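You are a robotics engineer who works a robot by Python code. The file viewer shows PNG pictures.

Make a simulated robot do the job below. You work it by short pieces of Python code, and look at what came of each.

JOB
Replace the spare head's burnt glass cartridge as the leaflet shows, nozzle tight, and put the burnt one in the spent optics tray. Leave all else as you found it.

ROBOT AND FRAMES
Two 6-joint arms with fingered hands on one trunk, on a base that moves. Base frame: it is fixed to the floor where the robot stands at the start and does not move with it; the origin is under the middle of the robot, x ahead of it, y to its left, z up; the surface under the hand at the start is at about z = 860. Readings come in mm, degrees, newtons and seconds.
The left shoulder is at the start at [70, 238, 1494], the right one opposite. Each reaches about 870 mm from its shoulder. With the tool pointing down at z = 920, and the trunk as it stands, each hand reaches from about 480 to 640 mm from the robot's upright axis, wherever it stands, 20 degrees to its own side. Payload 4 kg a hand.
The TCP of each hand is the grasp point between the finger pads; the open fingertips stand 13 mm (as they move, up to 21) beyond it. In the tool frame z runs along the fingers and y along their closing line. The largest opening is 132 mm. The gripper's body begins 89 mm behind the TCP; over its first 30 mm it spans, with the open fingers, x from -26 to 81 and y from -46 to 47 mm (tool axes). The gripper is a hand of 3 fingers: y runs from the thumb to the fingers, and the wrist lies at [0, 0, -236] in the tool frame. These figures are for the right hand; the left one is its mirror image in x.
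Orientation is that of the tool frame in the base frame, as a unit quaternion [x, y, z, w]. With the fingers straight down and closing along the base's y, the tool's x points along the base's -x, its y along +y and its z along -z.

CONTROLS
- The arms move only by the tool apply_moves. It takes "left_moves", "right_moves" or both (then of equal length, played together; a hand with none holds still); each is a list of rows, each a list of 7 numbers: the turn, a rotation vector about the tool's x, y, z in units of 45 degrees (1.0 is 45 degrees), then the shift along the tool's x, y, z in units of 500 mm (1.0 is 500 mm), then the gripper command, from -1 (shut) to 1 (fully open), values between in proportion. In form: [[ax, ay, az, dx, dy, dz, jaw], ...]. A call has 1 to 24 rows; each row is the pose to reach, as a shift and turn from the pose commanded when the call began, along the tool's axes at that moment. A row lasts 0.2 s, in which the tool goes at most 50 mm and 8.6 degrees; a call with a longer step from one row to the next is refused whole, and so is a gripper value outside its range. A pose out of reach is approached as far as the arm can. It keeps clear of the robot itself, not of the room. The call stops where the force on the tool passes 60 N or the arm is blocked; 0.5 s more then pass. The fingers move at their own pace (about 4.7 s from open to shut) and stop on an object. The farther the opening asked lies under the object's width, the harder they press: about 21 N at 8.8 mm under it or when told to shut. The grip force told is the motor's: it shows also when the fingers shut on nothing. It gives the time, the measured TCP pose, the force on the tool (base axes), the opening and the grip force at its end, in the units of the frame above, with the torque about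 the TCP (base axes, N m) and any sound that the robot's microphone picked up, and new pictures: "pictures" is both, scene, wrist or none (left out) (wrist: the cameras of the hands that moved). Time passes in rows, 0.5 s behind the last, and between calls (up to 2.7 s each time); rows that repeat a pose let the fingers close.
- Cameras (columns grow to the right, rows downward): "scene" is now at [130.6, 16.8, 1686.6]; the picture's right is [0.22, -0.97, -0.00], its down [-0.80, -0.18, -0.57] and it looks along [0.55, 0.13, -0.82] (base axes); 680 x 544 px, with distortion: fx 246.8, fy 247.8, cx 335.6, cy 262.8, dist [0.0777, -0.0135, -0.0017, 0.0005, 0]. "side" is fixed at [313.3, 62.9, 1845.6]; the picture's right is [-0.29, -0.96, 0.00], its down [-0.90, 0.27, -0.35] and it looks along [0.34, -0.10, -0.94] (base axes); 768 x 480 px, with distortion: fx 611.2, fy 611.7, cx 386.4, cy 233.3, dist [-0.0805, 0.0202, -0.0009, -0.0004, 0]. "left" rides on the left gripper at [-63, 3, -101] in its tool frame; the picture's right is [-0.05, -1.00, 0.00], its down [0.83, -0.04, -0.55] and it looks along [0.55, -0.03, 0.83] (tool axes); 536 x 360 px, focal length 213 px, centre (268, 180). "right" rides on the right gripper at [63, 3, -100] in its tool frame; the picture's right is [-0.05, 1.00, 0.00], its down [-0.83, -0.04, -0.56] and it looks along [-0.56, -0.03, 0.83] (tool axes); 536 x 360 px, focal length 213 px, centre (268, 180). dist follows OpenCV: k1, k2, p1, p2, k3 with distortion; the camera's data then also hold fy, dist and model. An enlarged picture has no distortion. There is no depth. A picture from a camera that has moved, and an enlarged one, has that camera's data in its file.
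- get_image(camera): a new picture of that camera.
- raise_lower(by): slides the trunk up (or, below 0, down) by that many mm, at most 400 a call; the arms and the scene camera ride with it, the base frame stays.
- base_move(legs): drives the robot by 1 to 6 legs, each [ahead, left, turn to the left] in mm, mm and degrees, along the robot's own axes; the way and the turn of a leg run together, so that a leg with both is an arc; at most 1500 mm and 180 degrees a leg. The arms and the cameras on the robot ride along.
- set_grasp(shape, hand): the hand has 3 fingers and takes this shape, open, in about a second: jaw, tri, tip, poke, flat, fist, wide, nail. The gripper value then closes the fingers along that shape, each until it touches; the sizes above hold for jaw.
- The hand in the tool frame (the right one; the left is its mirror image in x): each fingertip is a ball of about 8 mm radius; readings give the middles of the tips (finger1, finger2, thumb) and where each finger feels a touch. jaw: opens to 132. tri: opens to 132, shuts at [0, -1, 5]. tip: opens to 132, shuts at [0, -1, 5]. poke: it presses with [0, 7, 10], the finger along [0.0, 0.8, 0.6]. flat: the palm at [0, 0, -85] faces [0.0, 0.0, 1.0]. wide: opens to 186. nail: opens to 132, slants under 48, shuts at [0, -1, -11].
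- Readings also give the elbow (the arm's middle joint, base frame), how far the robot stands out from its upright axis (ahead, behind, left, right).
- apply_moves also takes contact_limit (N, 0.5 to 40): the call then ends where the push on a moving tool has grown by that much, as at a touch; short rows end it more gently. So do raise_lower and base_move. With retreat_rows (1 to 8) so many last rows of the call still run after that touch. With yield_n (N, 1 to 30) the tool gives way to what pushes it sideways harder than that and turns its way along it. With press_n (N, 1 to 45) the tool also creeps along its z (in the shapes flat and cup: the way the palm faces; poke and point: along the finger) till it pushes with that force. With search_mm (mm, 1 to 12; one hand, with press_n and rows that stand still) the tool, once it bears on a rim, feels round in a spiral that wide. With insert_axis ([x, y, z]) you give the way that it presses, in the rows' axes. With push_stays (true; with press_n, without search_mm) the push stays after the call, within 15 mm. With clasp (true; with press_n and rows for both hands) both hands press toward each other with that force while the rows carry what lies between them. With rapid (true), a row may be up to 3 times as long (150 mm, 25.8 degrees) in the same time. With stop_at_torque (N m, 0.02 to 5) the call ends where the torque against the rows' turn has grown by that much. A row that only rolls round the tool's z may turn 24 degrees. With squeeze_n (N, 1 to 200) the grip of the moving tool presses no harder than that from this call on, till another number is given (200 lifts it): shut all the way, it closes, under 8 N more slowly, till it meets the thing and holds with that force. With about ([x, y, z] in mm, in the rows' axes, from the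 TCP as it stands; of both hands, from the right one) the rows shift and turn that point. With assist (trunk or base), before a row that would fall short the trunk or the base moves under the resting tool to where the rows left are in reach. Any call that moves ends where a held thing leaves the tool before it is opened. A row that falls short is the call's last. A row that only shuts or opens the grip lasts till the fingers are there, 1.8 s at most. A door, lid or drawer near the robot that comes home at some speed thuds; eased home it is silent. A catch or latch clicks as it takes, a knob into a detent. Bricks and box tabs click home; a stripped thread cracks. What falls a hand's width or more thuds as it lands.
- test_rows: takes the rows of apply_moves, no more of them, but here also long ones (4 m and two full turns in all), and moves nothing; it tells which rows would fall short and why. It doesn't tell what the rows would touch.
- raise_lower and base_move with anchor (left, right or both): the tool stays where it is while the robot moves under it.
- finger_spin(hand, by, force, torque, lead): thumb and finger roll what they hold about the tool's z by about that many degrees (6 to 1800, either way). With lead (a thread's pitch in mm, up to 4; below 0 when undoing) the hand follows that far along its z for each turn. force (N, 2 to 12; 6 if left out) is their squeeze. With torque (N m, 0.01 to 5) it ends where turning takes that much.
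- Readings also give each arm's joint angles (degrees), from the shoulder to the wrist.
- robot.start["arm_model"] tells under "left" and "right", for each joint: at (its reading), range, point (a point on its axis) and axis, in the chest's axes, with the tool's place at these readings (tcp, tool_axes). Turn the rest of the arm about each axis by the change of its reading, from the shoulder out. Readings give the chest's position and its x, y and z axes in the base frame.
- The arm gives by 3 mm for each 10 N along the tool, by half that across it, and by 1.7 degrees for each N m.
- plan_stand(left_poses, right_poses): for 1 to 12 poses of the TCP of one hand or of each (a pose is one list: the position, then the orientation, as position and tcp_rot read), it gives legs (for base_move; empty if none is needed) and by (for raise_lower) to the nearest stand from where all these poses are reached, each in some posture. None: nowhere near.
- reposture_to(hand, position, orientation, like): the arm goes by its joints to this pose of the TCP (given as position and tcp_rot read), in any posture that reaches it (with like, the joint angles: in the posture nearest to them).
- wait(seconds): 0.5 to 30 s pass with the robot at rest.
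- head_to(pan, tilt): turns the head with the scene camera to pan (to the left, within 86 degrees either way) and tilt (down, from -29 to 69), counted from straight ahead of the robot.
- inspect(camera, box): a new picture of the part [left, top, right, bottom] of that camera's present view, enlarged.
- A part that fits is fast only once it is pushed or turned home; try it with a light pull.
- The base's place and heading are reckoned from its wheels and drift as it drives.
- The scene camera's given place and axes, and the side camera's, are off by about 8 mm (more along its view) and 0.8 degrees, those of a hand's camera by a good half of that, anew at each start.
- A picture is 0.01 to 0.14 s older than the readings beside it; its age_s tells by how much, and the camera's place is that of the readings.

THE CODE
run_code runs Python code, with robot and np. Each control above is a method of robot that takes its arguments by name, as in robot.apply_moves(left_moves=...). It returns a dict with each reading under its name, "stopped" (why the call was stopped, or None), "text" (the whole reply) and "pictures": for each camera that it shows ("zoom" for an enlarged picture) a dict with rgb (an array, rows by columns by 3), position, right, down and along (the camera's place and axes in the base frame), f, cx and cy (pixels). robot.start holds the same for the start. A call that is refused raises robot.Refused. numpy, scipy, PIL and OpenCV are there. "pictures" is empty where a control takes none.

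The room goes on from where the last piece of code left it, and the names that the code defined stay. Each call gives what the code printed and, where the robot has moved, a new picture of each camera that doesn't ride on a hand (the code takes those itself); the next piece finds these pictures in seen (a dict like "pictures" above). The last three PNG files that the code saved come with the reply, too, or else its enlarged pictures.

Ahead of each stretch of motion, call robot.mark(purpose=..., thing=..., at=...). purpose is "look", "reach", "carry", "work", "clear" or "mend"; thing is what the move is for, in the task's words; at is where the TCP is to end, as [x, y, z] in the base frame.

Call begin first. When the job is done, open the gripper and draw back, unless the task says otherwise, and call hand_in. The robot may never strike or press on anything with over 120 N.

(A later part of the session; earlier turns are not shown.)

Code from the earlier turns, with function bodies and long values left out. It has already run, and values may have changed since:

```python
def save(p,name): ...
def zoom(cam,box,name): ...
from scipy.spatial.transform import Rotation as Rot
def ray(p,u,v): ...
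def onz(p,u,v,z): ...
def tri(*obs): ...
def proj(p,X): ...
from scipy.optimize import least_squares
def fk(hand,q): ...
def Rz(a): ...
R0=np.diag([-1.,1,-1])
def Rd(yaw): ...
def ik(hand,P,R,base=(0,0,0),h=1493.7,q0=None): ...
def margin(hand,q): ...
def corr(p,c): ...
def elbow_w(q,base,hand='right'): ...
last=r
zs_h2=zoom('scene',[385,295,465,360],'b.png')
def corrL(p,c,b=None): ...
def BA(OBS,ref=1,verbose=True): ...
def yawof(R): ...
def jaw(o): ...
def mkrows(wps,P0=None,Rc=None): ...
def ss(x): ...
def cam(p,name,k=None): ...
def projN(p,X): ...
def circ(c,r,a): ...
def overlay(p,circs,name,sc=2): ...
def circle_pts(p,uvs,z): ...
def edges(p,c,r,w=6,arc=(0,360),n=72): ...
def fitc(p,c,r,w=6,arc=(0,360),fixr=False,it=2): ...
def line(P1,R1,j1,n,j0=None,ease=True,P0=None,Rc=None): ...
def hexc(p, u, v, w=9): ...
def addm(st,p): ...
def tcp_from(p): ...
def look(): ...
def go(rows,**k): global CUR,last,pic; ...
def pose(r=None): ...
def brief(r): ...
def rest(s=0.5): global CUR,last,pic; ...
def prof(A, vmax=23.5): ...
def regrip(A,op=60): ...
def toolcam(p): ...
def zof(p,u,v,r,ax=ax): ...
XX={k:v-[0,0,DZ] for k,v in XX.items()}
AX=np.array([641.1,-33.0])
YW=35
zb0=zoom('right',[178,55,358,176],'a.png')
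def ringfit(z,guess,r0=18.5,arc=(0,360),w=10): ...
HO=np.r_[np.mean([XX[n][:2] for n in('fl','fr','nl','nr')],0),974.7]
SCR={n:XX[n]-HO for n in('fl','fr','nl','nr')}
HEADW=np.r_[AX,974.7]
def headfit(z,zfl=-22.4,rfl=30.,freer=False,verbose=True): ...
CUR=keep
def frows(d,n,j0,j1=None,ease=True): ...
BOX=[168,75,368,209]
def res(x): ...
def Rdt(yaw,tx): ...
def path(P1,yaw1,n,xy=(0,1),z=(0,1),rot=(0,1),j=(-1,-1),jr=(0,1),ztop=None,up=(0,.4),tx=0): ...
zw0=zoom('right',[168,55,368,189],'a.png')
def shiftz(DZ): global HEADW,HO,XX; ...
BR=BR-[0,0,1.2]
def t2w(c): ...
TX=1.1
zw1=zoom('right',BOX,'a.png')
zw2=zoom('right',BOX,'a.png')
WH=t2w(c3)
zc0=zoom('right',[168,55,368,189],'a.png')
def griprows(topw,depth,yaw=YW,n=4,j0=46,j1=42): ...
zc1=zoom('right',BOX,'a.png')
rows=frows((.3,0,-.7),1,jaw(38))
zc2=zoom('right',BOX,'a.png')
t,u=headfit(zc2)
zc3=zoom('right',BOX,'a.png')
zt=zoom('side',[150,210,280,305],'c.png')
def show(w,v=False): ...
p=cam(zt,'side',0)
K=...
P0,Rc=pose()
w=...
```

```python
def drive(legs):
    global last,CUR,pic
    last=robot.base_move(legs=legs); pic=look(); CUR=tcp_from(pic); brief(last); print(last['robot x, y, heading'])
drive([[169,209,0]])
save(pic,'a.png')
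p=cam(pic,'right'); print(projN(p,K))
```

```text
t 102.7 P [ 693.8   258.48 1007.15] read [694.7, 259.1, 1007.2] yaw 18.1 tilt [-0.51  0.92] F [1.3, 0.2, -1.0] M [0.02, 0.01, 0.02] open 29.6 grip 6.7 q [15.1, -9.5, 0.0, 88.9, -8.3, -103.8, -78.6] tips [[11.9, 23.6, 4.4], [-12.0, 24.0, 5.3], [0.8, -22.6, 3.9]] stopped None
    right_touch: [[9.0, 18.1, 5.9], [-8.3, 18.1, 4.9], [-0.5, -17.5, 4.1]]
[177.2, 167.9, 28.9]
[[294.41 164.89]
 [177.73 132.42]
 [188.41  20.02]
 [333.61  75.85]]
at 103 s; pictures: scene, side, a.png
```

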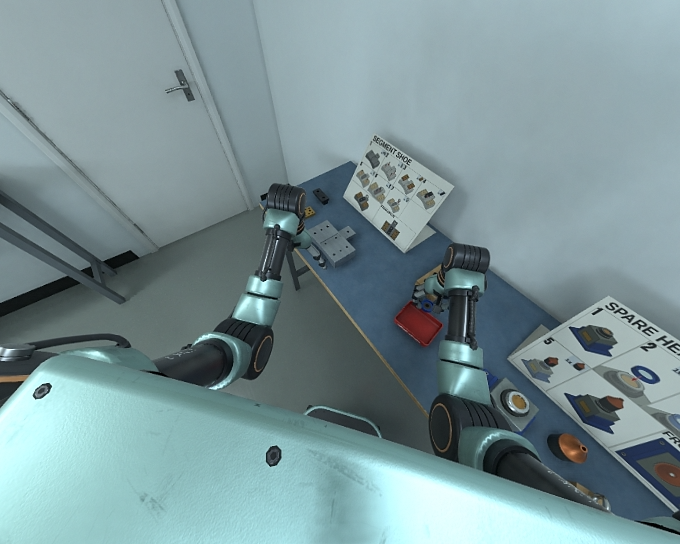

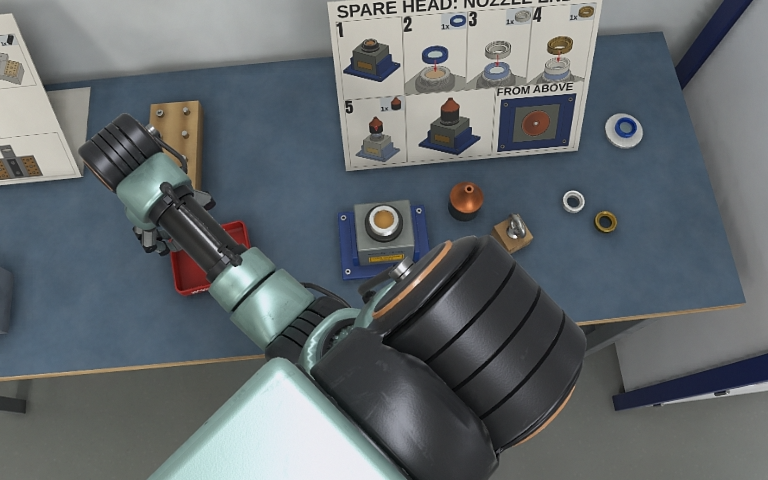

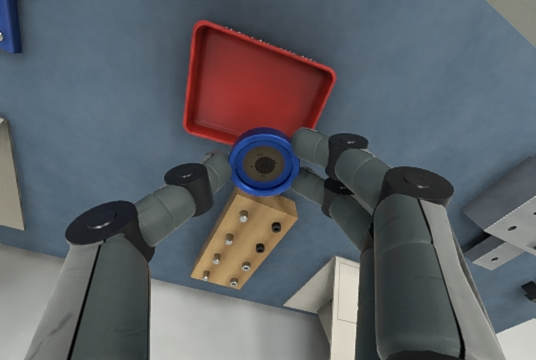

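```python
Kc=np.array([onz(p,*uv,888) for uv in[(182,132),(195,17),(339,72)]]); TC=(Kc[0]+Kc[2])/2; print(Kc,TC)
w=path([TC[0],TC[1],890],-2,9,xy=(0,.5),rot=(0,.6),tx=TX); show(w)
go(mkrows(w))
if last['stopped'] is None:
    P0,Rc=pose()
    go(mkrows(line(P0-[0,0,18],Rc,-1,10,ease=False)),contact_limit=2)
save(pic,'a.png'); zs=zoom('scene',[385,292,455,348],'b.png')
```

```text
[[740.26 185.39 888.  ]
 [639.8  190.33 888.  ]
 [645.4  319.43 888.  ]] [692.83 252.41 888.  ]
t 104.9 P [692.58 252.61 890.66] read [693.0, 253.8, 888.7] yaw -2.0 tilt [-0.04  1.24] F [0.1, 0.4, -0.6] M [0.02, 0.04, 0.03] open 29.5 grip 6.9 q [14.9, -6.8, 0.0, 68.1, -5.5, -82.5, -56.7] tips [[11.9, 23.6, 4.4], [-12.3, 22.9, 4.5], [0.8, -22.6, 3.9]] stopped None
    right_touch: [[9.1, 17.1, 4.9], [-7.7, 18.7, 4.8], [-0.6, -16.4, 3.9]]
    right joints allow a turn about the tool's z of: [220.0, -110.0]
t 107.0 P [695.09 251.16 880.3 ] read [692.8, 252.3, 878.4] yaw -1.9 tilt [-0.1   1.15] F [0.1, -0.3, -0.6] M [0.0, 0.02, -0.02] open 29.8 grip 7.4 q [15.3, -6.4, 0.0, 65.7, -5.2, -80.5, -56.6] tips [[11.9, 23.6, 4.4], [-12.3, 22.9, 4.5], [0.8, -22.6, 3.9]] stopped stopped in row 8 (right hand): the force on the tool changed by as much as was asked; the commanded pose now lies on the row's line, as far along as the tool got
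    right_touch: [[8.9, 17.9, 4.7], [-7.8, 17.8, 5.5], [0.3, -17.0, 4.8]]
    right joints allow a turn about the tool's z of: [220.0, -110.0]
    stopped in row 8 (right hand): the force on the tool changed by as much as was asked; the commanded pose now lies on the row's line, as far along as the tool got
at 107 s; pictures: scene, side, a.png, b.png
```

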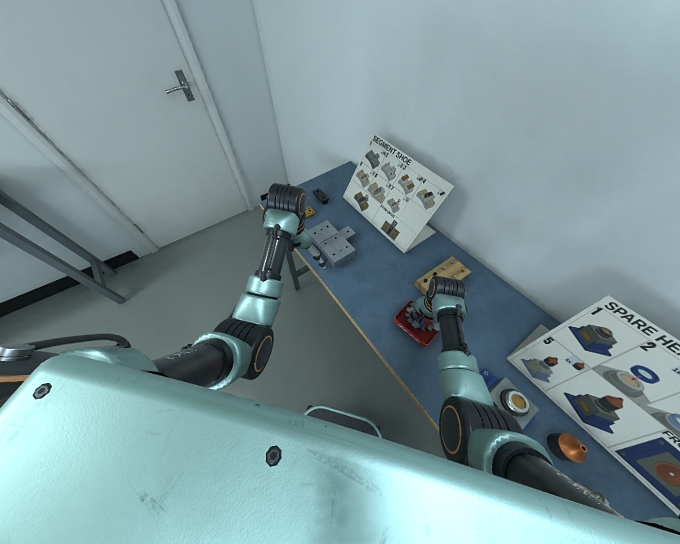

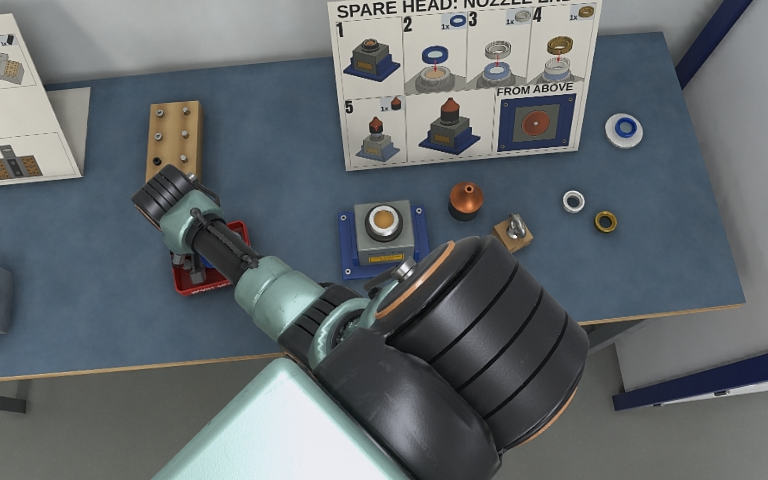

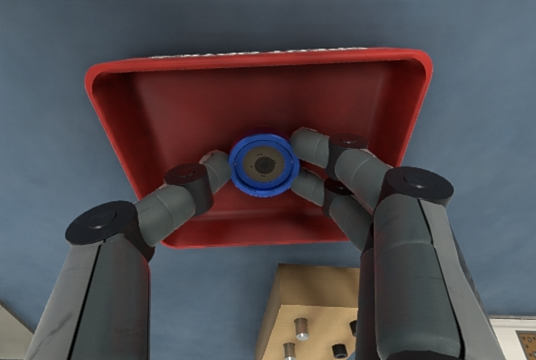

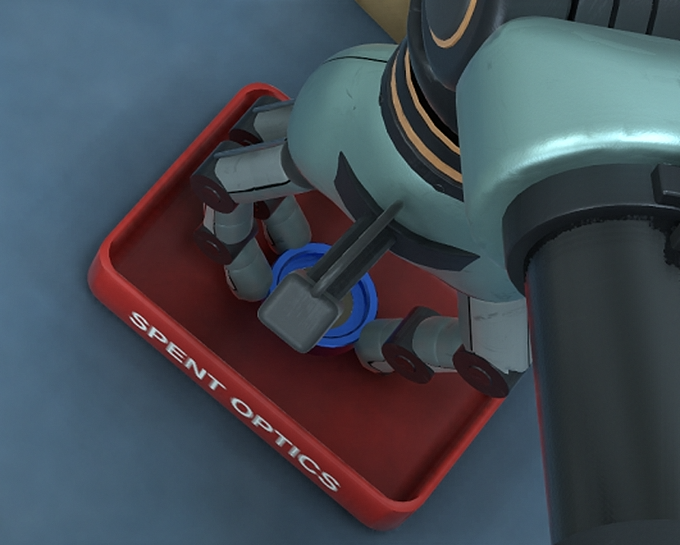

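```python
robot.mark(purpose='clear',thing='burnt glass cartridge',at=[693,252,950])
go([[0,0,0,0,0,0,jaw(43)]])
robot.mark(purpose='reach',thing='new glass cartridge',at=[721,-519,881])
w=path([685,-140,1018],YW,17,xy=(.28,1),z=(0,.52),rot=(.3,1),j=(jaw(43),jaw(48)),jr=(.3,.5),tx=TX); show(w,True)
go(mkrows(w))
if last['stopped'] is None:
    drive([[-169,-209,0]])
    zs_h3=zoom('scene',[385,295,465,360],'b.png'); save(pic,'a.png')
```

```text
t 108.3 P [694.66 251.24 880.28] read [692.4, 252.4, 878.3] yaw -1.9 tilt [-0.12  1.19] F [-0.4, 0.2, -1.0] M [0.0, 0.03, -0.02] open 43.9 grip 0.1 q [15.2, -6.5, 0.0, 65.7, -5.2, -80.5, -56.6] tips [[11.8, 29.3, 6.3], [-11.8, 29.5, 4.5], [0.1, -31.7, 3.7]] stopped None
    left_mean force: [0.08, 0.21, -0.13]
    right_mean force: [0.34, -0.22, 0.21]
    right joints allow a turn about the tool's z of: [220.0, -110.0]
[695. 251. 885.] -2 43 | [695. 251. 898.] -2 43 | [695. 251. 917.] -2 43 | [695. 251. 939.] -2 43 | [695. 251. 963.] -2 43 | [694. 240. 984.] 0 44 | [ 694.  217. 1003.] 3 46 | [ 693.  184. 1015.] 6 47 | [ 692.  143. 1018.] 9 48 | [ 691.   98. 1018.] 13 48 | [ 690.   50. 1018.] 16 48 | [ 689.    3. 1018.] 20 48 | [ 687.  -42. 1018.] 24 48 | [ 686.  -81. 1018.] 27 48 | [ 686. -112. 1018.] 30 48 | [ 685. -133. 1018.] 33 48 | [ 685. -140. 1018.] 35 48 | 
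Traceback (most recent call last):
  File "code50", line 4, in <module>
    w=path([685,-140,1018],YW,17,xy=(.28,1),z=(0,.52),rot=(.3,1),j=(jaw(43),jaw(48)),jr=(.3,.5),tx=TX); show(w,True)
                                                                                                        ~~~~^^^^^^^^
  File "code47", line 6, in show
    assert t.startswith('every row'),t
           ~~~~~~~~~~~~^^^^^^^^^^^^^
AssertionError: right hand would fall short: row 16, 17 (row 16: the arm can't take that pose from this posture; short by 20.0 mm and 3.0 degrees; the last pose is in reach with the trunk moved by -600.0 mm; with assist the robot looks for a place from which the rows are in reach)
right fingertips at the last pose, as now bent (base frame): [[656.0, -121.0, 1010.0], [675.0, -108.0, 1011.0], [700.0, -165.0, 1011.0]]
at 108 s; pictures: scene, side
```

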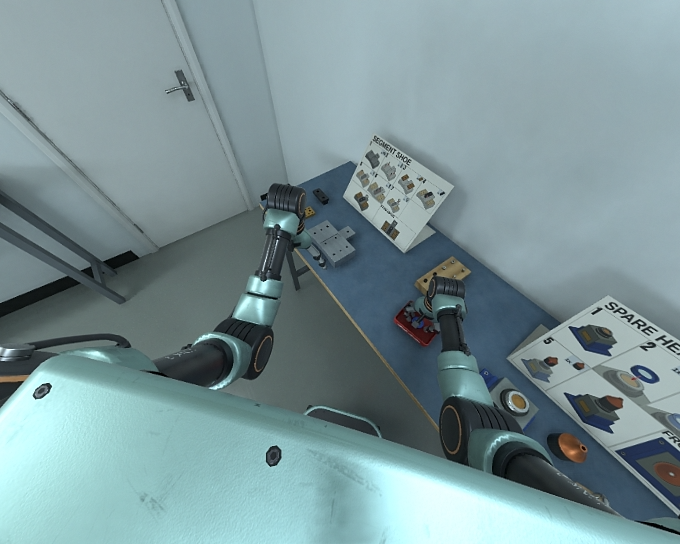

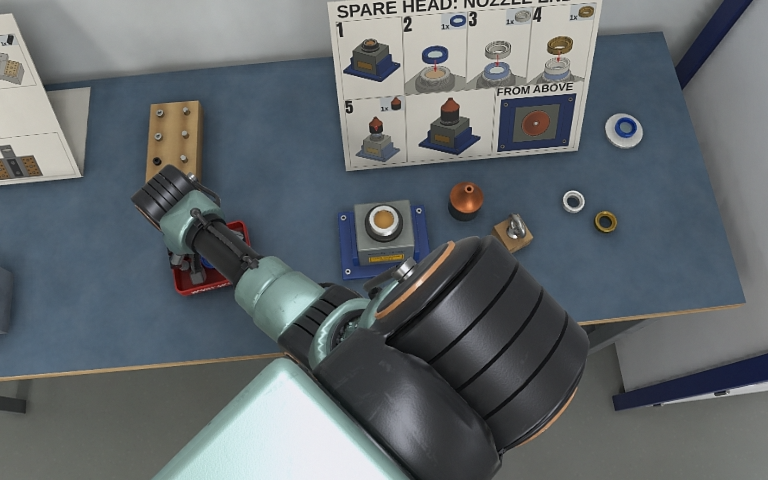

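```python
def ikpath(pts,base,q0=[11,-8,0,93,-8,-105,-96],h=1494):
    q=np.array(q0,float)
    for P in pts:
        q,e=ik('right',P,Rdt(YW,TX),base,h=h,q0=q); print(np.array(P).round(0),q.round(0),round(e,1),elbow_w(q,base).round(0))
B1=(129,-98.6,28.9)
ikpath([(641,-33,1010),(650,-120,1010),(660,-200,1000),(670,-260,990),(680,-320,975),(685,-380,960),(690,-420,945),(700,-460,930),(712,-500,915),(721,-519,900),(721,-519,880)],B1)
print()
for z in (930,960,990,1010): ikpath([(641,-33,1010),(680,-250,z),(680,-350,z),(680,-400,z),(680,-450,z),(700,-490,z),(721,-519,z)],B1); print()
```

```text
[ 641  -33 1010] [  12.   -7.    0.   93.   -6. -106.  -96.] 0.0 [ 371. -188. 1191.]
[ 650 -120 1010] [   6.    7.    0.  101.    9. -107.  -94.] 0.0 [ 382. -276. 1182.]
[ 660 -200 1000] [   0.   23.    0.  102.   25. -101.  -91.] 0.0 [ 394. -368. 1200.]
[ 670 -260  990] [ -5.  35.   0. 100.  36. -94. -90.] 0.0 [ 402. -429. 1230.]
[ 680 -320  975] [ -9.  44.   0.  95.  45. -84. -93.] 0.0 [ 408. -472. 1263.]
[ 685 -380  960] [-14.  52.   0.  88.  53. -75. -98.] 0.0 [ 410. -502. 1294.]
[ 690 -420  945] [ -15.   54.    0.   82.   57.  -71. -104.] 0.0 [ 412. -508. 1303.]
[ 700 -460  930] [ -13.   54.    0.   72.   59.  -68. -112.] 0.0 [ 419. -504. 1302.]
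[ 712 -500  915] [  -7.   52.    0.   59.   60.  -66. -123.] 0.0 [ 432. -491. 1295.]
[ 721 -519  900] [  -0.   50.    0.   48.   58.  -65. -131.] 0.0 [ 449. -472. 1287.]
[ 721 -519  880] [   4.   47.    0.   41.   56.  -63. -135.] 0.0 [ 459. -453. 1277.]

[ 641  -33 1010] [  12.   -7.    0.   93.   -6. -106.  -96.] 0.0 [ 371. -188. 1191.]
[ 680 -250  930] [ -1.  27.   0.  88.  28. -87. -97.] 0.0 [ 398. -387. 1209.]
[ 680 -350  930] [-10.  43.   0.  86.  44. -77. -99.] 0.0 [ 401. -467. 1257.]
[ 680 -400  930] [ -14.   49.    0.   83.   52.  -71. -102.] 0.0 [ 404. -496. 1285.]
[ 680 -450  930] [ -18.   55.    0.   78.   60.  -66. -107.] 0.0 [ 407. -516. 1311.]
[ 700 -490  930] [ -14.   56.    0.   68.   63.  -66. -116.] 0.0 [ 421. -511. 1312.]
[ 721 -519  930] [  -6.   54.    0.   57.   63.  -67. -125.] 0.0 [ 440. -496. 1306.]

[ 641  -33 1010] [  12.   -7.    0.   93.   -6. -106.  -96.] 0.0 [ 371. -188. 1191.]
[ 680 -250  960] [ -2.  30.   0.  93.  31. -91. -95.] 0.0 [ 402. -400. 1215.]
[ 680 -350  960] [-12.  47.   0.  91.  48. -79. -95.] 0.0 [ 406. -486. 1276.]
[ 680 -400  960] [-18.  55.   0.  88.  57. -72. -98.] 0.0 [ 410. -516. 1312.]
[ 680 -450  960] [ -23.   62.    0.   84.   66.  -64. -103.] 0.0 [ 415. -535. 1345.]
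[ 700 -490  960] [ -19.   62.    0.   74.   69.  -65. -112.] 0.0 [ 424. -530. 1343.]
[ 721 -519  960] [ -12.   60.    0.   64.   68.  -67. -121.] 0.0 [ 437. -517. 1331.]

[ 641  -33 1010] [  12.   -7.    0.   93.   -6. -106.  -96.] 0.0 [ 371. -188. 1191.]
[ 680 -250  990] [ -2.  33.   0.  98.  34. -95. -92.] 0.0 [ 408. -412. 1223.]
[ 680 -350  990] [-14.  53.   0.  96.  53. -80. -91.] 0.0 [ 414. -504. 1299.]
[ 680 -400  990] [-21.  63.   0.  93.  63. -70. -94.] 0.0 [ 420. -534. 1347.]
[ 680 -450  990] [-30.  72.   0.  89.  74. -60. -98.] 0.0 [ 431. -551. 1393.]
[ 700 -490  990] [ -26.   71.    0.   79.   77.  -61. -108.] 0.0 [ 434. -547. 1385.]
[ 721 -519  990] [ -18.   67.    0.   70.   75.  -66. -117.] 0.0 [ 438. -535. 1364.]

[ 641  -33 1010] [  12.   -7.    0.   93.   -6. -106.  -96.] 0.0 [ 371. -188. 1191.]
[ 680 -250 1010] [ -2.  35.   0. 101.  36. -97. -90.] 0.0 [ 413. -420. 1230.]
[ 680 -350 1010] [-15.  57.   0.  99.  57. -80. -89.] 0.0 [ 420. -516. 1319.]
[ 680 -400 1010] [-25.  69.   0.  96.  68. -67. -91.] 0.0 [ 431. -545. 1378.]
[ 680 -450 1010] [-40.  85.   0.  92.  85. -50. -95.] 0.0 [ 462. -550. 1452.]
[ 700 -490 1010] [ -34.   79.    0.   82.   86.  -55. -106.] 0.0 [ 450. -552. 1429.]
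[ 721 -519 1010] [ -23.   72.    0.   73.   81.  -63. -115.] 0.0 [ 444. -545. 1394.]
at 108 s; pictures: none, as the robot has not moved
```

```python
w=path([700,60,1008],YW,12,xy=(.3,1),z=(0,.65),rot=(.33,1),j=(jaw(43),jaw(48)),jr=(.3,.6),tx=TX); show(w,True)
go(mkrows(w))
if last['stopped'] is None:
    drive([[-169,-209,0]])
    zs_h3=zoom('scene',[385,295,465,360],'b.png'); save(pic,'a.png'); pic_s3=pic
    zt_after=zoom('side',[150,210,280,305],'c.png')
```

```text
[695. 251. 886.] -2 43 | [695. 251. 901.] -2 43 | [695. 251. 922.] -2 43 | [695. 250. 947.] -2 44 | [695. 237. 970.] 2 45 | [696. 213. 991.] 6 46 | [ 697.  183. 1004.] 11 48 | [ 698.  149. 1008.] 17 48 | [ 698.  116. 1008.] 22 48 | [ 699.   87. 1008.] 27 48 | [ 700.   67. 1008.] 32 48 | [ 700.   60. 1008.] 35 48 | 
t 111.6 P [ 701.13   61.43 1007.4 ] read [699.4, 59.9, 1005.9] yaw 34.5 tilt [-0.36  1.07] F [-0.3, -0.4, 0.0] M [-0.05, 0.01, -0.01] open 47.4 grip 0.1 q [-1.9, 25.7, 0.0, 105.5, 27.3, -101.7, -88.6] tips [[11.3, 31.5, 6.6], [-11.9, 31.9, 5.6], [-0.2, -33.2, 4.0]] stopped None
    right joints allow a turn about the tool's z of: [260.0, -80.0]
t 114.2 P [ 652.96 -211.92 1007.05] read [652.9, -212.4, 1007.1] yaw 34.0 tilt [-0.36  1.01] F [0.7, 0.0, 1.0] M [-0.02, 0.02, 0.01] open 47.4 grip 0.0 q [-2.0, 25.6, 0.0, 105.6, 27.2, -101.7, -88.6] tips [[11.3, 31.5, 6.6], [-11.9, 31.9, 5.6], [-0.2, -33.2, 4.0]] stopped None
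[130.0, -94.1, 28.6]
at 114 s; pictures: scene, side, b.png, a.png, c.png
```

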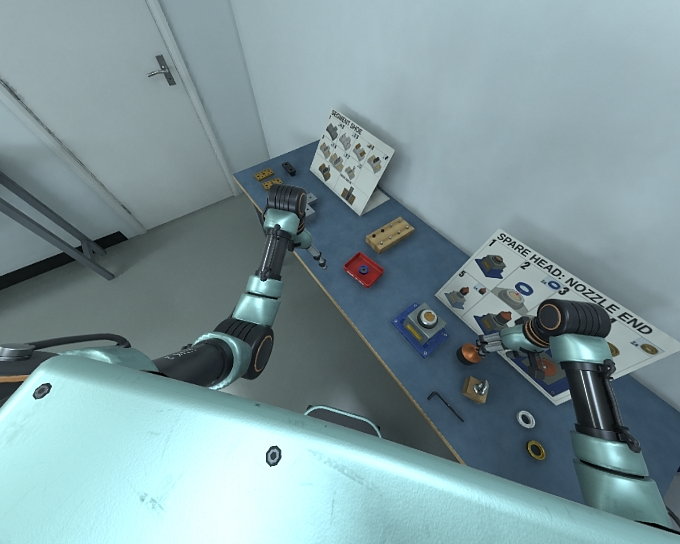

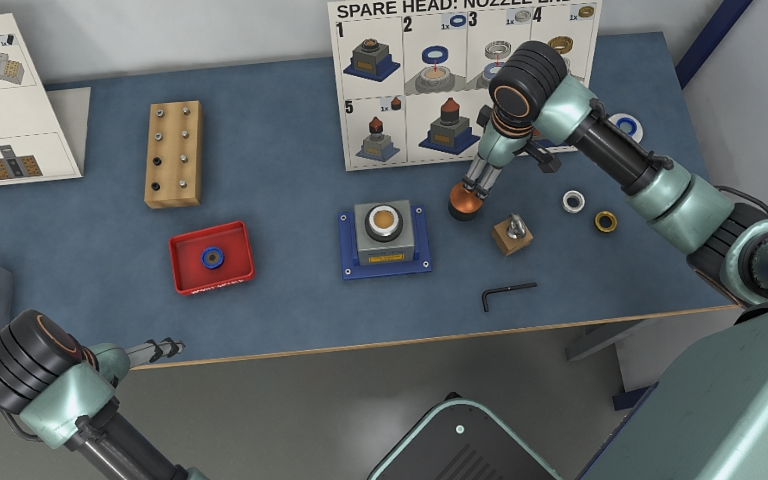

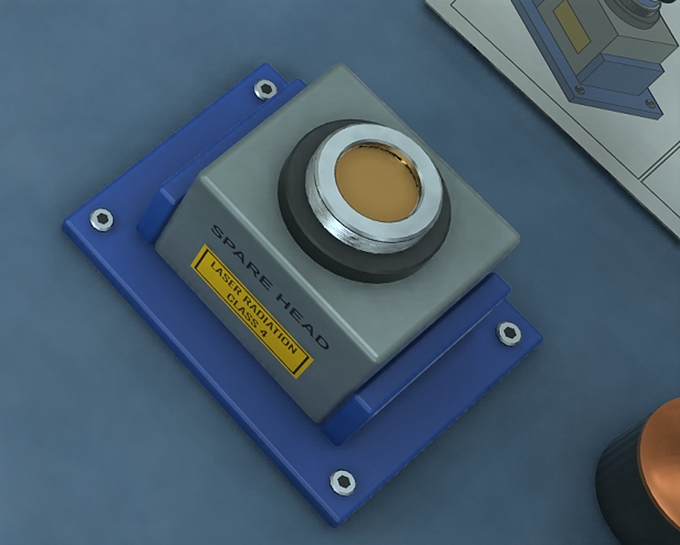

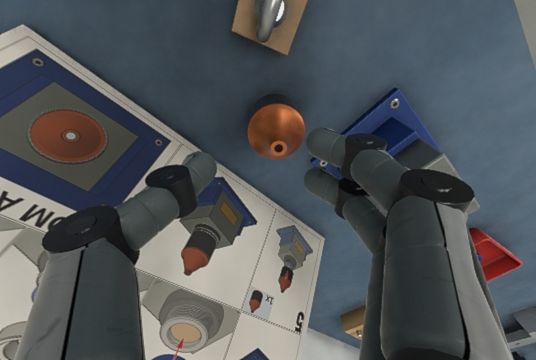

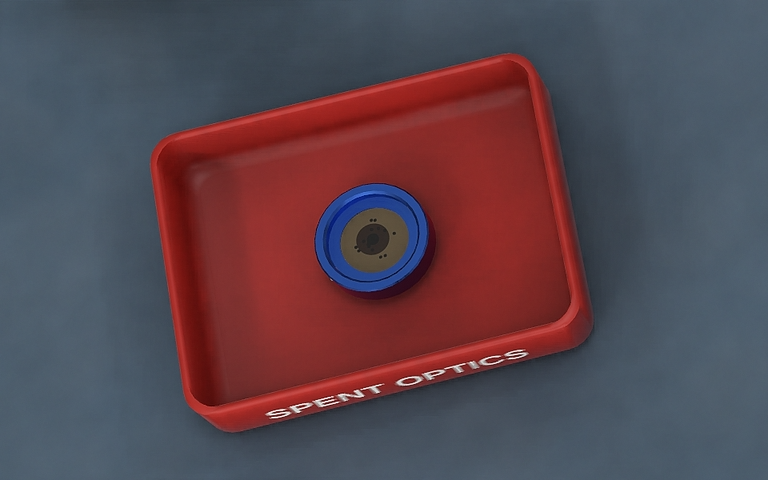

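```python
new={'fl':(266,89.5),'fr':(509,333.5),'nl':(102,219),'nr':(343.5,481.5)}; old={'fl':(272.5,91),'fr':(516,338),'nl':(107.5,220.5),'nr':(348,485.5)}
zz=XX['fl'][2]
A=np.array([onz(cam(zs_h2,'scene'),*hexc(zs_h2,*old[k],12)[:2],zz) for k in old])[:,:2]; B=np.array([onz(cam(zs_h3,'scene'),*hexc(zs_h3,*new[k],12)[:2],zz) for k in old])[:,:2]
a=A-A.mean(0); b=B-B.mean(0); dth=np.degrees(np.arctan2((a[:,0]*b[:,1]-a[:,1]*b[:,0]).sum(),(a*b).sum())); dxy=B.mean(0)-A.mean(0); print(dxy,dth)
def s2(X): 
    X=np.array(X,float); return Rz(dth)@(X-HO)+HO+np.r_[dxy,0]
HEADW=s2(HEADW); HEADYAW=dth; print(HEADW)
CN=s2([*XX['cart'][:2],880]); print(CN,s2(WH),s2(BR))
from scipy.interpolate import CubicSpline, PchipInterpolator
def via(pts,yaw1,n,j=(-1,-1),tx=TX,rot=(0,1),jr=(0,1)):
    P0,Rc=pose(); Q=np.array([P0]+[np.array(p,float) for p in pts]); d=np.r_[0,np.cumsum(np.linalg.norm(np.diff(Q,axis=0),axis=1))]
    cs=PchipInterpolator(d/d[-1],Q); rv=Rot.from_matrix(Rc.T@Rdt(yaw1,tx)).as_rotvec(); out=[]
    g=lambda s,ab: np.clip((s-ab[0])/(ab[1]-ab[0]),0,1)
    for i in range(1,n+1):
        s_=i/n; out.append((cs(.1*s_+.9*ss(s_)),Rc@Rot.from_rotvec(rv*(.6*g(s_,rot)+.4*ss(g(s_,rot)))).as_matrix(),j[0]+(j[1]-j[0])*g(s_,jr)))
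    return out
w=via([(660,-320,985),(672,-420,950),(700,-495,922),(CN[0],CN[1],903)],YW,12,j=(jaw(48),jaw(48))); show(w,True)
go(mkrows(w))
zn0=zoom('right',[168,55,368,189],'a.png')
def w2t(X):
    P,R=pose(); return R0@R.T@(np.array(X,float)-P)
def ringw(z,guess,r0=18.85,w=14):
    p=cam(z,'right'); c,r,e,k=fitc(p,guess,r0,w=w,it=4); c3=p['position']+(c-p['position'])*r0/r
    print('ring world',c3,'r',r,'err',e,k,'tool',w2t(c3)); return c3
c=ringw(zn0,CN); overlay(cam(zn0,'right'),[(c,18.85),(c-[0,0,10],18.85)],'b.png')
```

```text
[ 0.01 -2.7 ] -0.21782056494740004
[641.11 -35.7  973.5 ]
[ 719.33 -521.41  880.  ] [ 614.61 -372.99  875.77] [ 561.84 -410.31  875.48]
[ 653. -221. 1006.] 34 48 | [ 654. -240. 1003.] 34 48 | [ 656. -268.  997.] 34 48 | [ 658. -301.  990.] 34 48 | [ 662. -338.  980.] 34 48 | [ 665. -376.  966.] 34 48 | [ 671. -414.  952.] 35 48 | [ 680. -450.  940.] 35 48 | [ 692. -480.  929.] 35 48 | [ 704. -502.  918.] 35 48 | [ 714. -516.  908.] 35 48 | [ 719. -521.  903.] 35 48 | 
t 117.8 P [ 721.12 -521.7   903.86] read [722.6, -520.9, 901.8] yaw 35.1 tilt [-0.58  0.99] F [-0.1, 0.5, -0.3] M [-0.03, -0.02, -0.01] open 47.4 grip 0.1 q [-0.6, 50.0, 0.0, 49.6, 58.9, -65.5, -130.4] tips [[11.3, 31.5, 6.6], [-11.9, 31.9, 5.6], [-0.2, -33.2, 4.0]] stopped None
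    right joints allow a turn about the tool's z of: [300.0, -40.0]
ring world [ 717.82 -522.08  883.86] r 19.48 err 0.02 71 tool [ -2.95   1.18 -20.02]
at 118 s; pictures: scene, side, a.png, b.png
```

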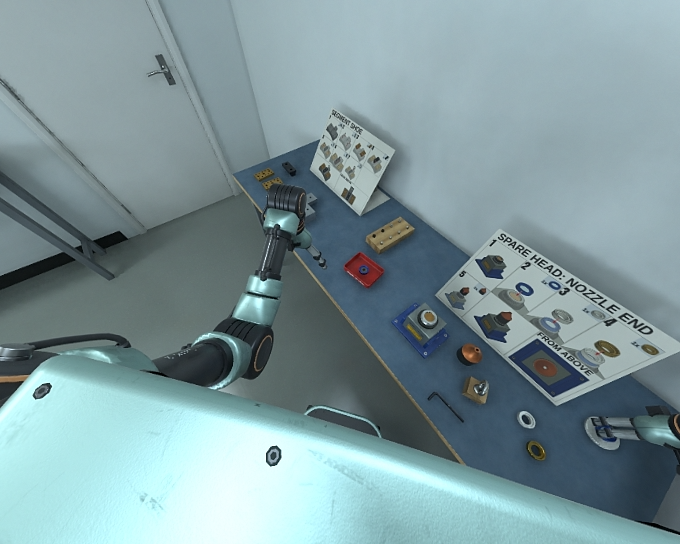

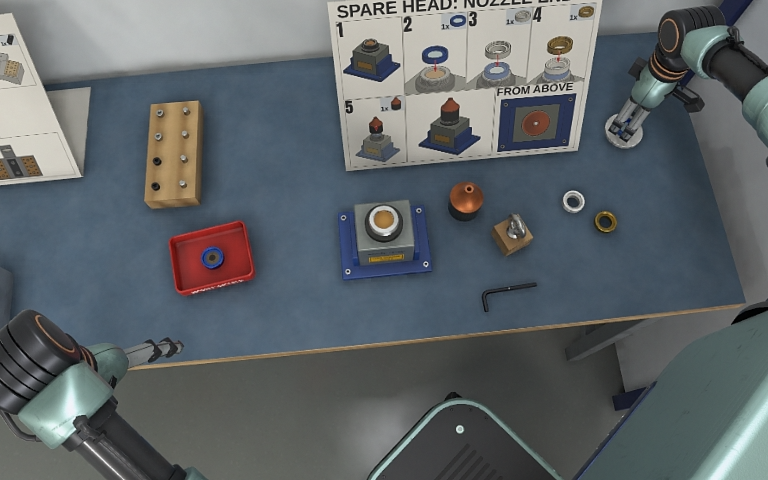

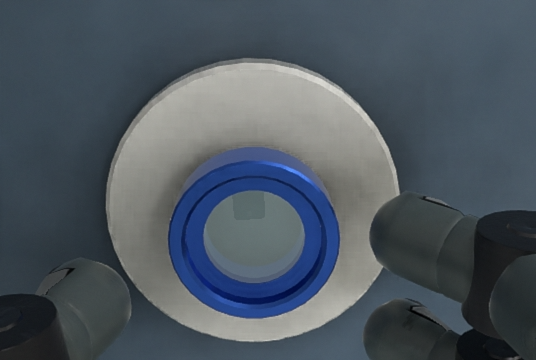

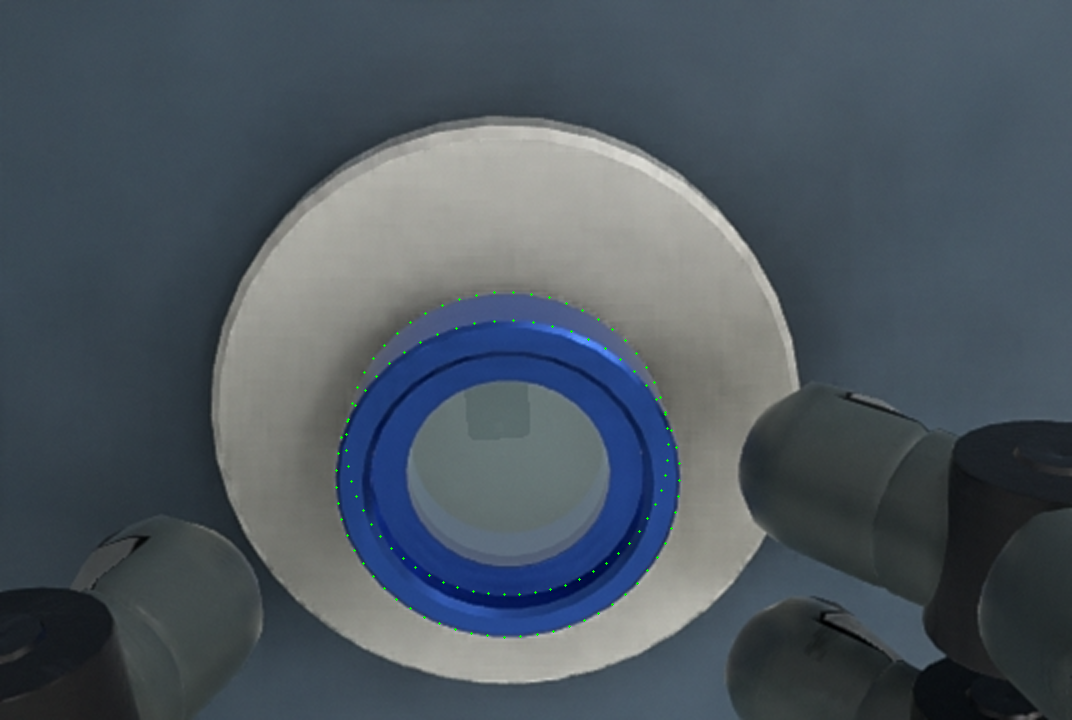

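```python
def griprows(topw,depth,yaw=YW,n=4,j0=48,j1=42):
    R1=Rdt(yaw,TX); P1=np.array(topw)-R1@R0@np.array([0,1.0,depth-4.65])
    return path(P1,yaw,n,xy=(0,.7),rot=(0,.7),j=(jaw(j0),jaw(j1)),tx=TX)
w=griprows(c,3.6); go(mkrows(w))
zn1=zoom('right',BOX,'a.png'); c=ringw(zn1,c)
def close_on(c,depth):
    d=w2t(c)-[0,1.0,depth-4.65]; print('corr',d); assert np.abs(d).max()<3
    rows=frows(d*[.8,.8,1],1,jaw(38)); rows.append(rows[-1][:6]+[-1]); go(rows,squeeze_n=7)
close_on(c,3.6)
zn2=zoom('right',BOX,'b.png'); c=ringw(zn2,t2w((0,1,-1)),w=10)
```

```text
t 119.7 P [ 719.26 -521.89  884.07] read [718.2, -521.2, 883.0] yaw 35.1 tilt [-0.59  1.02] F [0.4, 0.3, 0.7] M [-0.01, -0.03, 0.05] open 42.3 grip 0.1 q [2.1, 47.7, 0.0, 44.5, 57.1, -63.6, -133.5] tips [[11.3, 27.8, 5.5], [-11.7, 28.8, 5.1], [0.1, -30.9, 4.2]] stopped None
    right joints allow a turn about the tool's z of: [300.0, -40.0]
ring world [ 719.79 -521.3   882.26] r 18.54 err 0.03 66 tool [ 0.77  0.14 -1.81]
corr [ 0.77 -0.86 -0.76]
t 121.2 P [ 719.11 -523.23  884.28] read [719.5, -523.0, 883.0] yaw 35.1 tilt [-0.47  1.03] F [-0.4, -0.5, 0.1] M [-0.03, -0.03, -0.04] open 32.1 grip 7.0 q [2.7, 47.5, 0.0, 43.8, 56.8, -63.5, -133.9] tips [[11.8, 22.0, 4.4], [-12.2, 23.2, 5.3], [0.0, -25.4, 4.3]] stopped None
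    right_touch: [[8.9, 16.4, 5.2], [-7.8, 17.6, 5.2], [-0.7, -18.8, 4.7]]
    right joints allow a turn about the tool's z of: [300.0, -30.0]
ring world [ 719.64 -522.23  883.76] r 18.94 err 0.04 52 tool [ 1.01  0.5  -0.54]
at 121 s; pictures: scene, side, a.png, b.png
```

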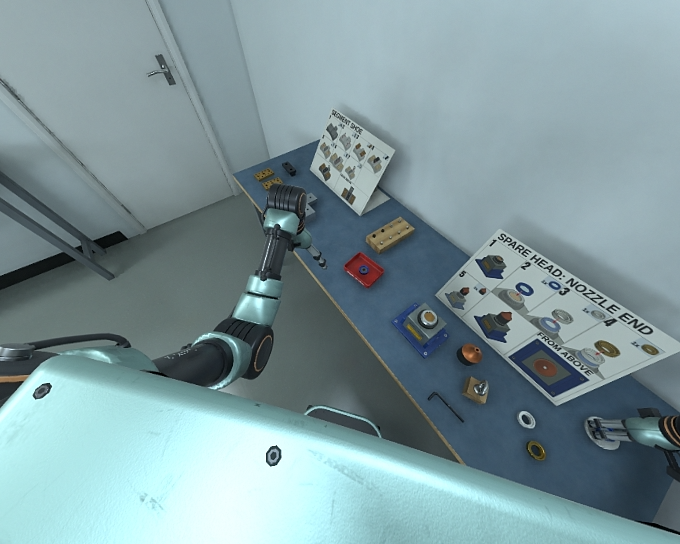

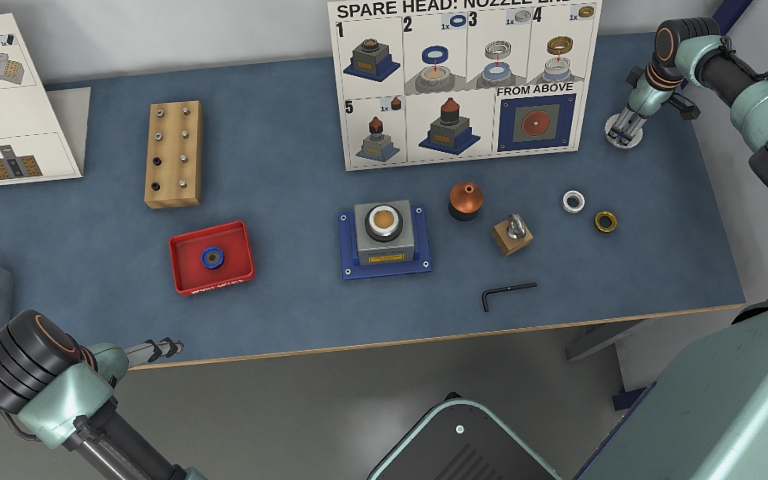

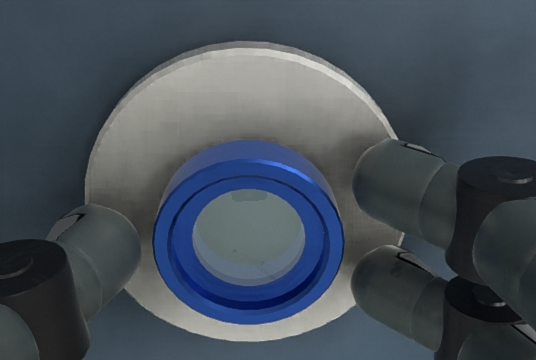

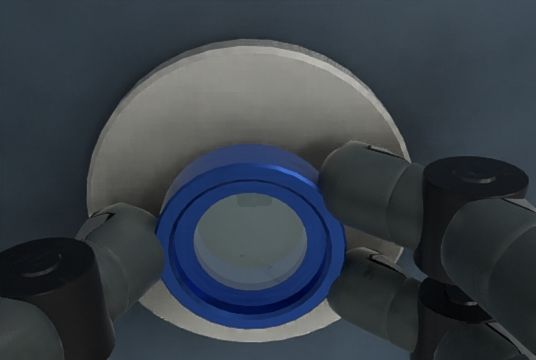

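```python
held=w2t(c); R1=Rdt(YW,TX)
def tcp_for(top,held,R1): return np.array(top)-R1@R0@held
Ph=tcp_for(HEADW+[0,0,10+11],held,R1); print(Ph)
robot.mark(purpose='carry',thing='new glass cartridge',at=[float(Ph[0]),float(Ph[1]),984])
P0,Rc=pose()
w=via([P0+[0,0,22],(700,-495,928),(672,-420,955),(658,-320,988),(650,-200,1006),(Ph[0]+1,Ph[1]-30,1007),Ph],YW,20); show(w,True)
go(mkrows(w))
zn3=zoom('right',BOX,'a.png'); t,u=headfit(zn3); c=ringw(zn3,t2w(held),w=10); held=w2t(c)
zs=zoom('scene',[407,300,452,336],'b.png')
```

```text
[640.58 -36.7  995.03]
[ 719. -523.  891.] 35 0 | [ 719. -523.  904.] 35 0 | [ 714. -517.  916.] 35 0 | [ 700. -496.  928.] 35 0 | [ 689. -473.  938.] 35 0 | [ 678. -444.  947.] 35 0 | [ 670. -412.  958.] 35 0 | [ 665. -377.  971.] 35 0 | [ 660. -341.  983.] 35 0 | [ 657. -303.  992.] 35 0 | [ 654. -265.  999.] 35 0 | [ 652. -227. 1004.] 35 0 | [ 649. -190. 1006.] 35 0 | [ 647. -155. 1007.] 35 0 | [ 645. -123. 1007.] 35 0 | [ 643.  -95. 1007.] 35 0 | [ 642.  -72. 1007.] 35 0 | [ 641.  -54. 1004.] 35 0 | [641. -42. 998.] 35 0 | [641. -37. 995.] 35 0 | 
t 126.3 P [640.58 -33.9  993.32] read [640.9, -34.0, 992.7] yaw 35.1 tilt [-0.95  0.49] F [0.1, 0.1, 0.0] M [0.01, 0.03, 0.0] open 31.4 grip 7.3 q [11.9, -7.6, 0.0, 90.9, -6.7, -103.2, -96.6] tips [[11.8, 22.0, 4.4], [-12.2, 23.2, 5.3], [0.0, -25.4, 4.3]] stopped None
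    right_touch: [[9.2, 16.4, 4.9], [-8.2, 18.7, 4.9], [-0.9, -18.5, 4.6]]
    right joints allow a turn about the tool's z of: [260.0, -70.0]
boss top in tool [ -0.73  -1.29 -19.98] prior [ -0.42  -2.11 -19.79] rot [-0.13  0.17  0.07] dr -0.0 ['fr', 'nl'] 30 cost 3.33
ring world [641.74 -32.42 991.16] r 18.54 err 0.06 59 tool [ 1.82  0.51 -2.14]
at 126 s; pictures: scene, side, a.png, b.png
```

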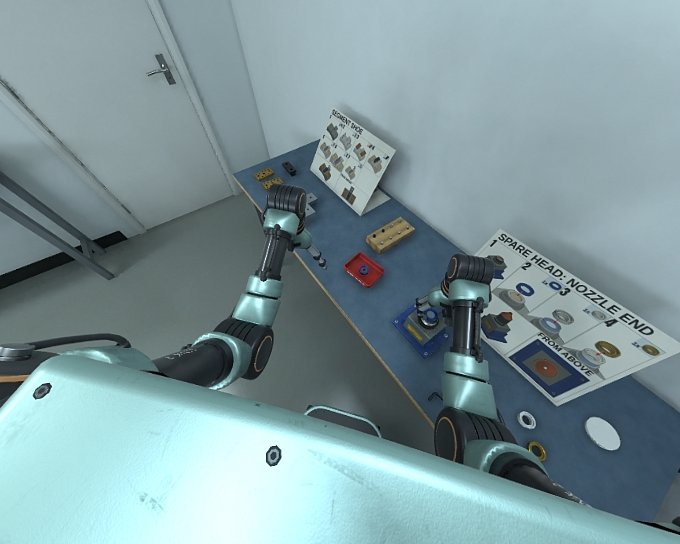

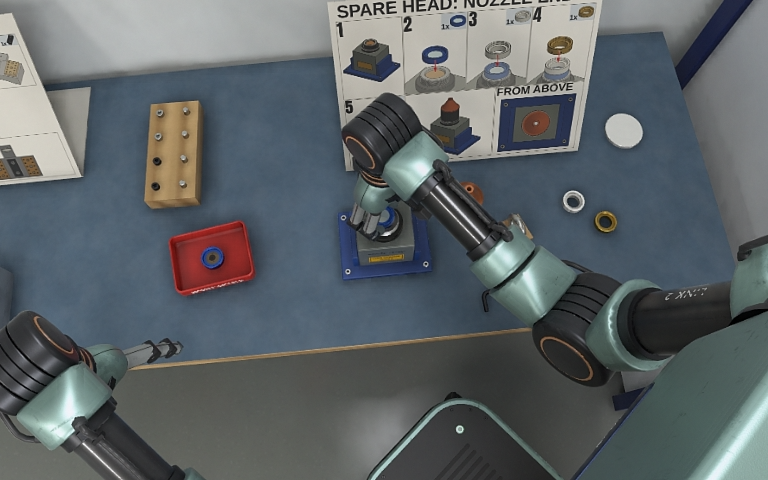

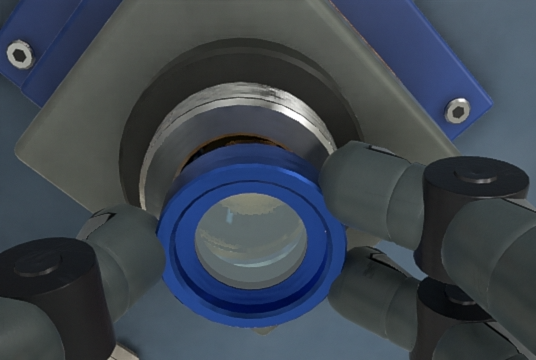

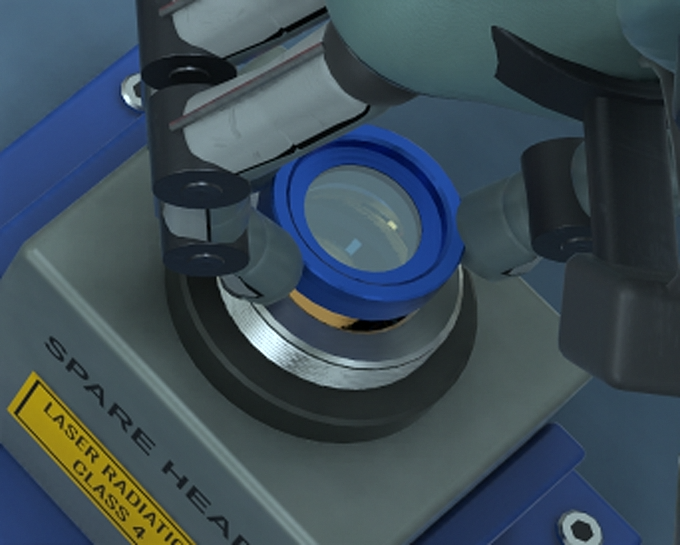

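```python
def borew(z,top,rb=11.3,dz=3.4,verbose=True):
    p=cam(z,'right'); g=np.array(top)-[0,0,dz]; c,r,e,k=fitc(p,g,rb,w=8,it=4); c3=p['position']+(c-p['position'])*rb/r+[0,0,dz]
    P,R=tcp_from(z); tl=R0@R.T@(c3-P)
    if verbose: print('bore-> top',c3,'r',r,'err',e,k,'tool',tl)
    return c3
for n,z,g in[('c0',zc0,(.1,-1.1,-21)),('c1',zc1,(.3,.7,-1.8)),('c2',zc2,(.7,1.4,-.9)),('n0',zn0,(-3,1.2,-20)),('n1',zn1,(.8,.1,-1.8)),('n2',zn2,(1,.5,-.6)),('n3',zn3,(1,.5,-.6)),('w0',zw0,(3,-.4,-18.4)),('w1',zw1,(-1.4,2,-.9)),('w2',zw2,(-.4,.6,-.1)),('b0',zb0,(-.5,-1.5,-21.2))]:
    P,R=tcp_from(z); print(n,g,end=' '); borew(z,P+R@R0@np.array(g))
p=cam(zn3,'right'); bt=t2w(t); print(bt)
overlay(p,[(bt,15.6),(bt,22.),(bt-[0,0,12],23.5)],'a.png')
pc=cam(zc3,'right'); HW1=np.r_[AX,973.5]; print(fitc(pc,HW1,15.6,w=8),fitc(pc,HW1,22,w=5),fitc(pc,HW1-[0,0,22.4],30,w=6,arc=(150,270)))
print(fitc(p,bt,15.6,w=5,arc=(175,255),fixr=True))
```

```text
c0 (0.1, -1.1, -21) bore-> top [640.84 -33.34 983.86] r 11.3 err 0.01 72 tool [  0.08  -1.04 -21.  ]
c1 (0.3, 0.7, -1.8) bore-> top [642.09 -33.23 982.76] r 11.3 err 0.01 72 tool [ 0.25  0.79 -1.8 ]
c2 (0.7, 1.4, -0.9) bore-> top [640.91 -34.03 984.07] r 11.38 err 0.04 72 tool [ 0.17  1.66 -0.2 ]
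n0 (-3, 1.2, -20) bore-> top [ 717.59 -522.24  884.2 ] r 11.33 err 0.05 72 tool [ -3.23   1.19 -19.68]
n1 (0.8, 0.1, -1.8) bore-> top [ 719.6  -521.42  882.36] r 11.31 err 0.05 72 tool [ 0.54  0.16 -1.71]
n2 (1, 0.5, -0.6) bore-> top [ 719.51 -522.32  883.79] r 11.31 err 0.05 72 tool [ 0.85  0.5  -0.51]
n3 (1, 0.5, -0.6) bore-> top [641.44 -32.61 991.37] r 11.15 err 0.07 72 tool [ 1.46  0.53 -1.94]
w0 (3, -0.4, -18.4) bore-> top [641.66 -32.82 993.67] r 11.31 err 0.02 72 tool [  2.89  -0.38 -18.3 ]
w1 (-1.4, 2, -0.9) bore-> top [641.36 -33.98 994.08] r 11.31 err 0.01 72 tool [-1.47  2.14 -0.81]
w2 (-0.4, 0.6, -0.1) bore-> top [641.84 -31.62 993.34] r 11.32 err 0.0 72 tool [-0.58  0.87  0.07]
b0 (-0.5, -1.5, -21.2) bore-> top [ 642.07  -33.58 1003.55] r 11.3 err 0.0 72 tool [ -0.61  -1.56 -21.2 ]
[640.39 -35.2  973.33]
(array([641.28, -34.01, 973.5 ]), 15.02, 0.04, 66) (array([641.32, -33.39, 973.5 ]), 22.41, 0.16, 44) (array([641.01, -35.  , 951.1 ]), 30.08, 0.02, 6)
(array([640.69, -35.  , 973.33]), 15.6, 0.01, 64)
at 126 s; pictures: a.png
```

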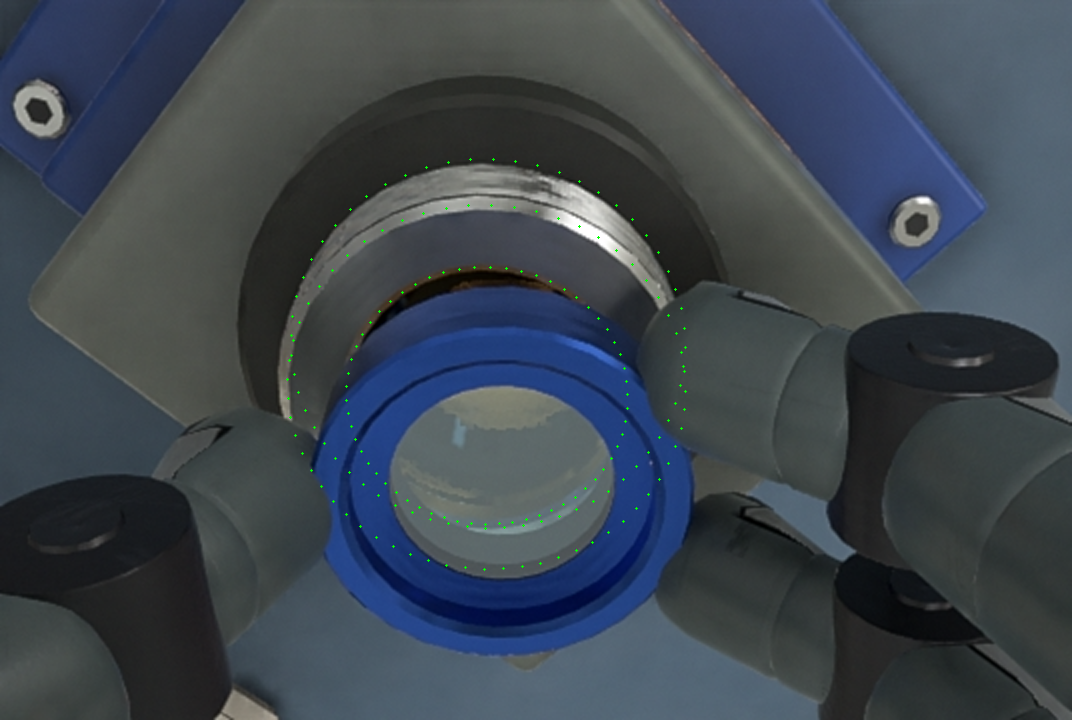

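```python
def scene_tied(zs,t):
    # scene zoom, tied to the hand camera's frame through the head
    ps=dict(cam(zs,'scene')); X=HEADW+Rz(HEADYAW)@SCR['fr']; uv=projN(ps,X); a,b,m=hexc(zs,*uv,22)
    ps['cx']+=a-uv[0]; ps['cy']+=b-uv[1]; ps['position']=ps['position']-HEADW+t2w(t); return ps
def full(views,top):
    obs=[]
    for p in views:
        c,r,e,k=fitc(p,np.array(top)-[0,0,3.4],11.3,w=10,it=3); obs.append((p,edges(p,c,r,3),11.3,-3.4))
        c,r,e,k=fitc(p,np.r_[c[:2],top[2]],18.85,w=5,it=2); obs.append((p,edges(p,c,r,3),18.85,0))
    rays=[(p['position'],np.array([ray(p,*uv)[1] for uv in E]),r,dz) for p,E,r,dz in obs]
    def res(x):
        n=np.r_[np.radians(x[3:5]),1]; n/=np.linalg.norm(n); out=[]
        for o,D,r,dz in rays:
            c=x[:3]+dz*n; X=o+D*(((c-o)@n)/(D@n))[:,None]; out+=list((np.linalg.norm(X-c,axis=1)-r)*(1 if dz else .4))
        return np.array(out)
    s=least_squares(res,np.r_[top,0,0],loss='cauchy',f_scale=.1); return s.x,round(float(np.median(abs(s.fun))),3)
for z in(zn1,zn2,zn3):
    P,R=tcp_from(z); x,e=full([cam(z,'right')],P+R@R0@np.array([1,.5,-1.])); print(R0@R.T@(x[:3]-P),'normal lean in yaw frame',(Rz(-YW)@np.r_[x[3:],0])[:2],e)
ps=scene_tied(zs,t); x,e=full([cam(zn3,'right'),ps],t2w((1,.5,-1))); print(w2t(x[:3]),(Rz(-YW)@np.r_[x[3:],0])[:2],e)
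```

```text
[ 0.36  0.19 -1.22] normal lean in yaw frame [1.01 0.11] 0.027
[ 0.71  0.49 -0.15] normal lean in yaw frame [ 0.66 -0.33] 0.025
[ 1.01  0.6  -0.84] normal lean in yaw frame [2.02 0.09] 0.03
[ 0.89  0.59 -0.68] [ 2.13 -0.22] 0.108
at 126 s; pictures: none, as the robot has not moved
```

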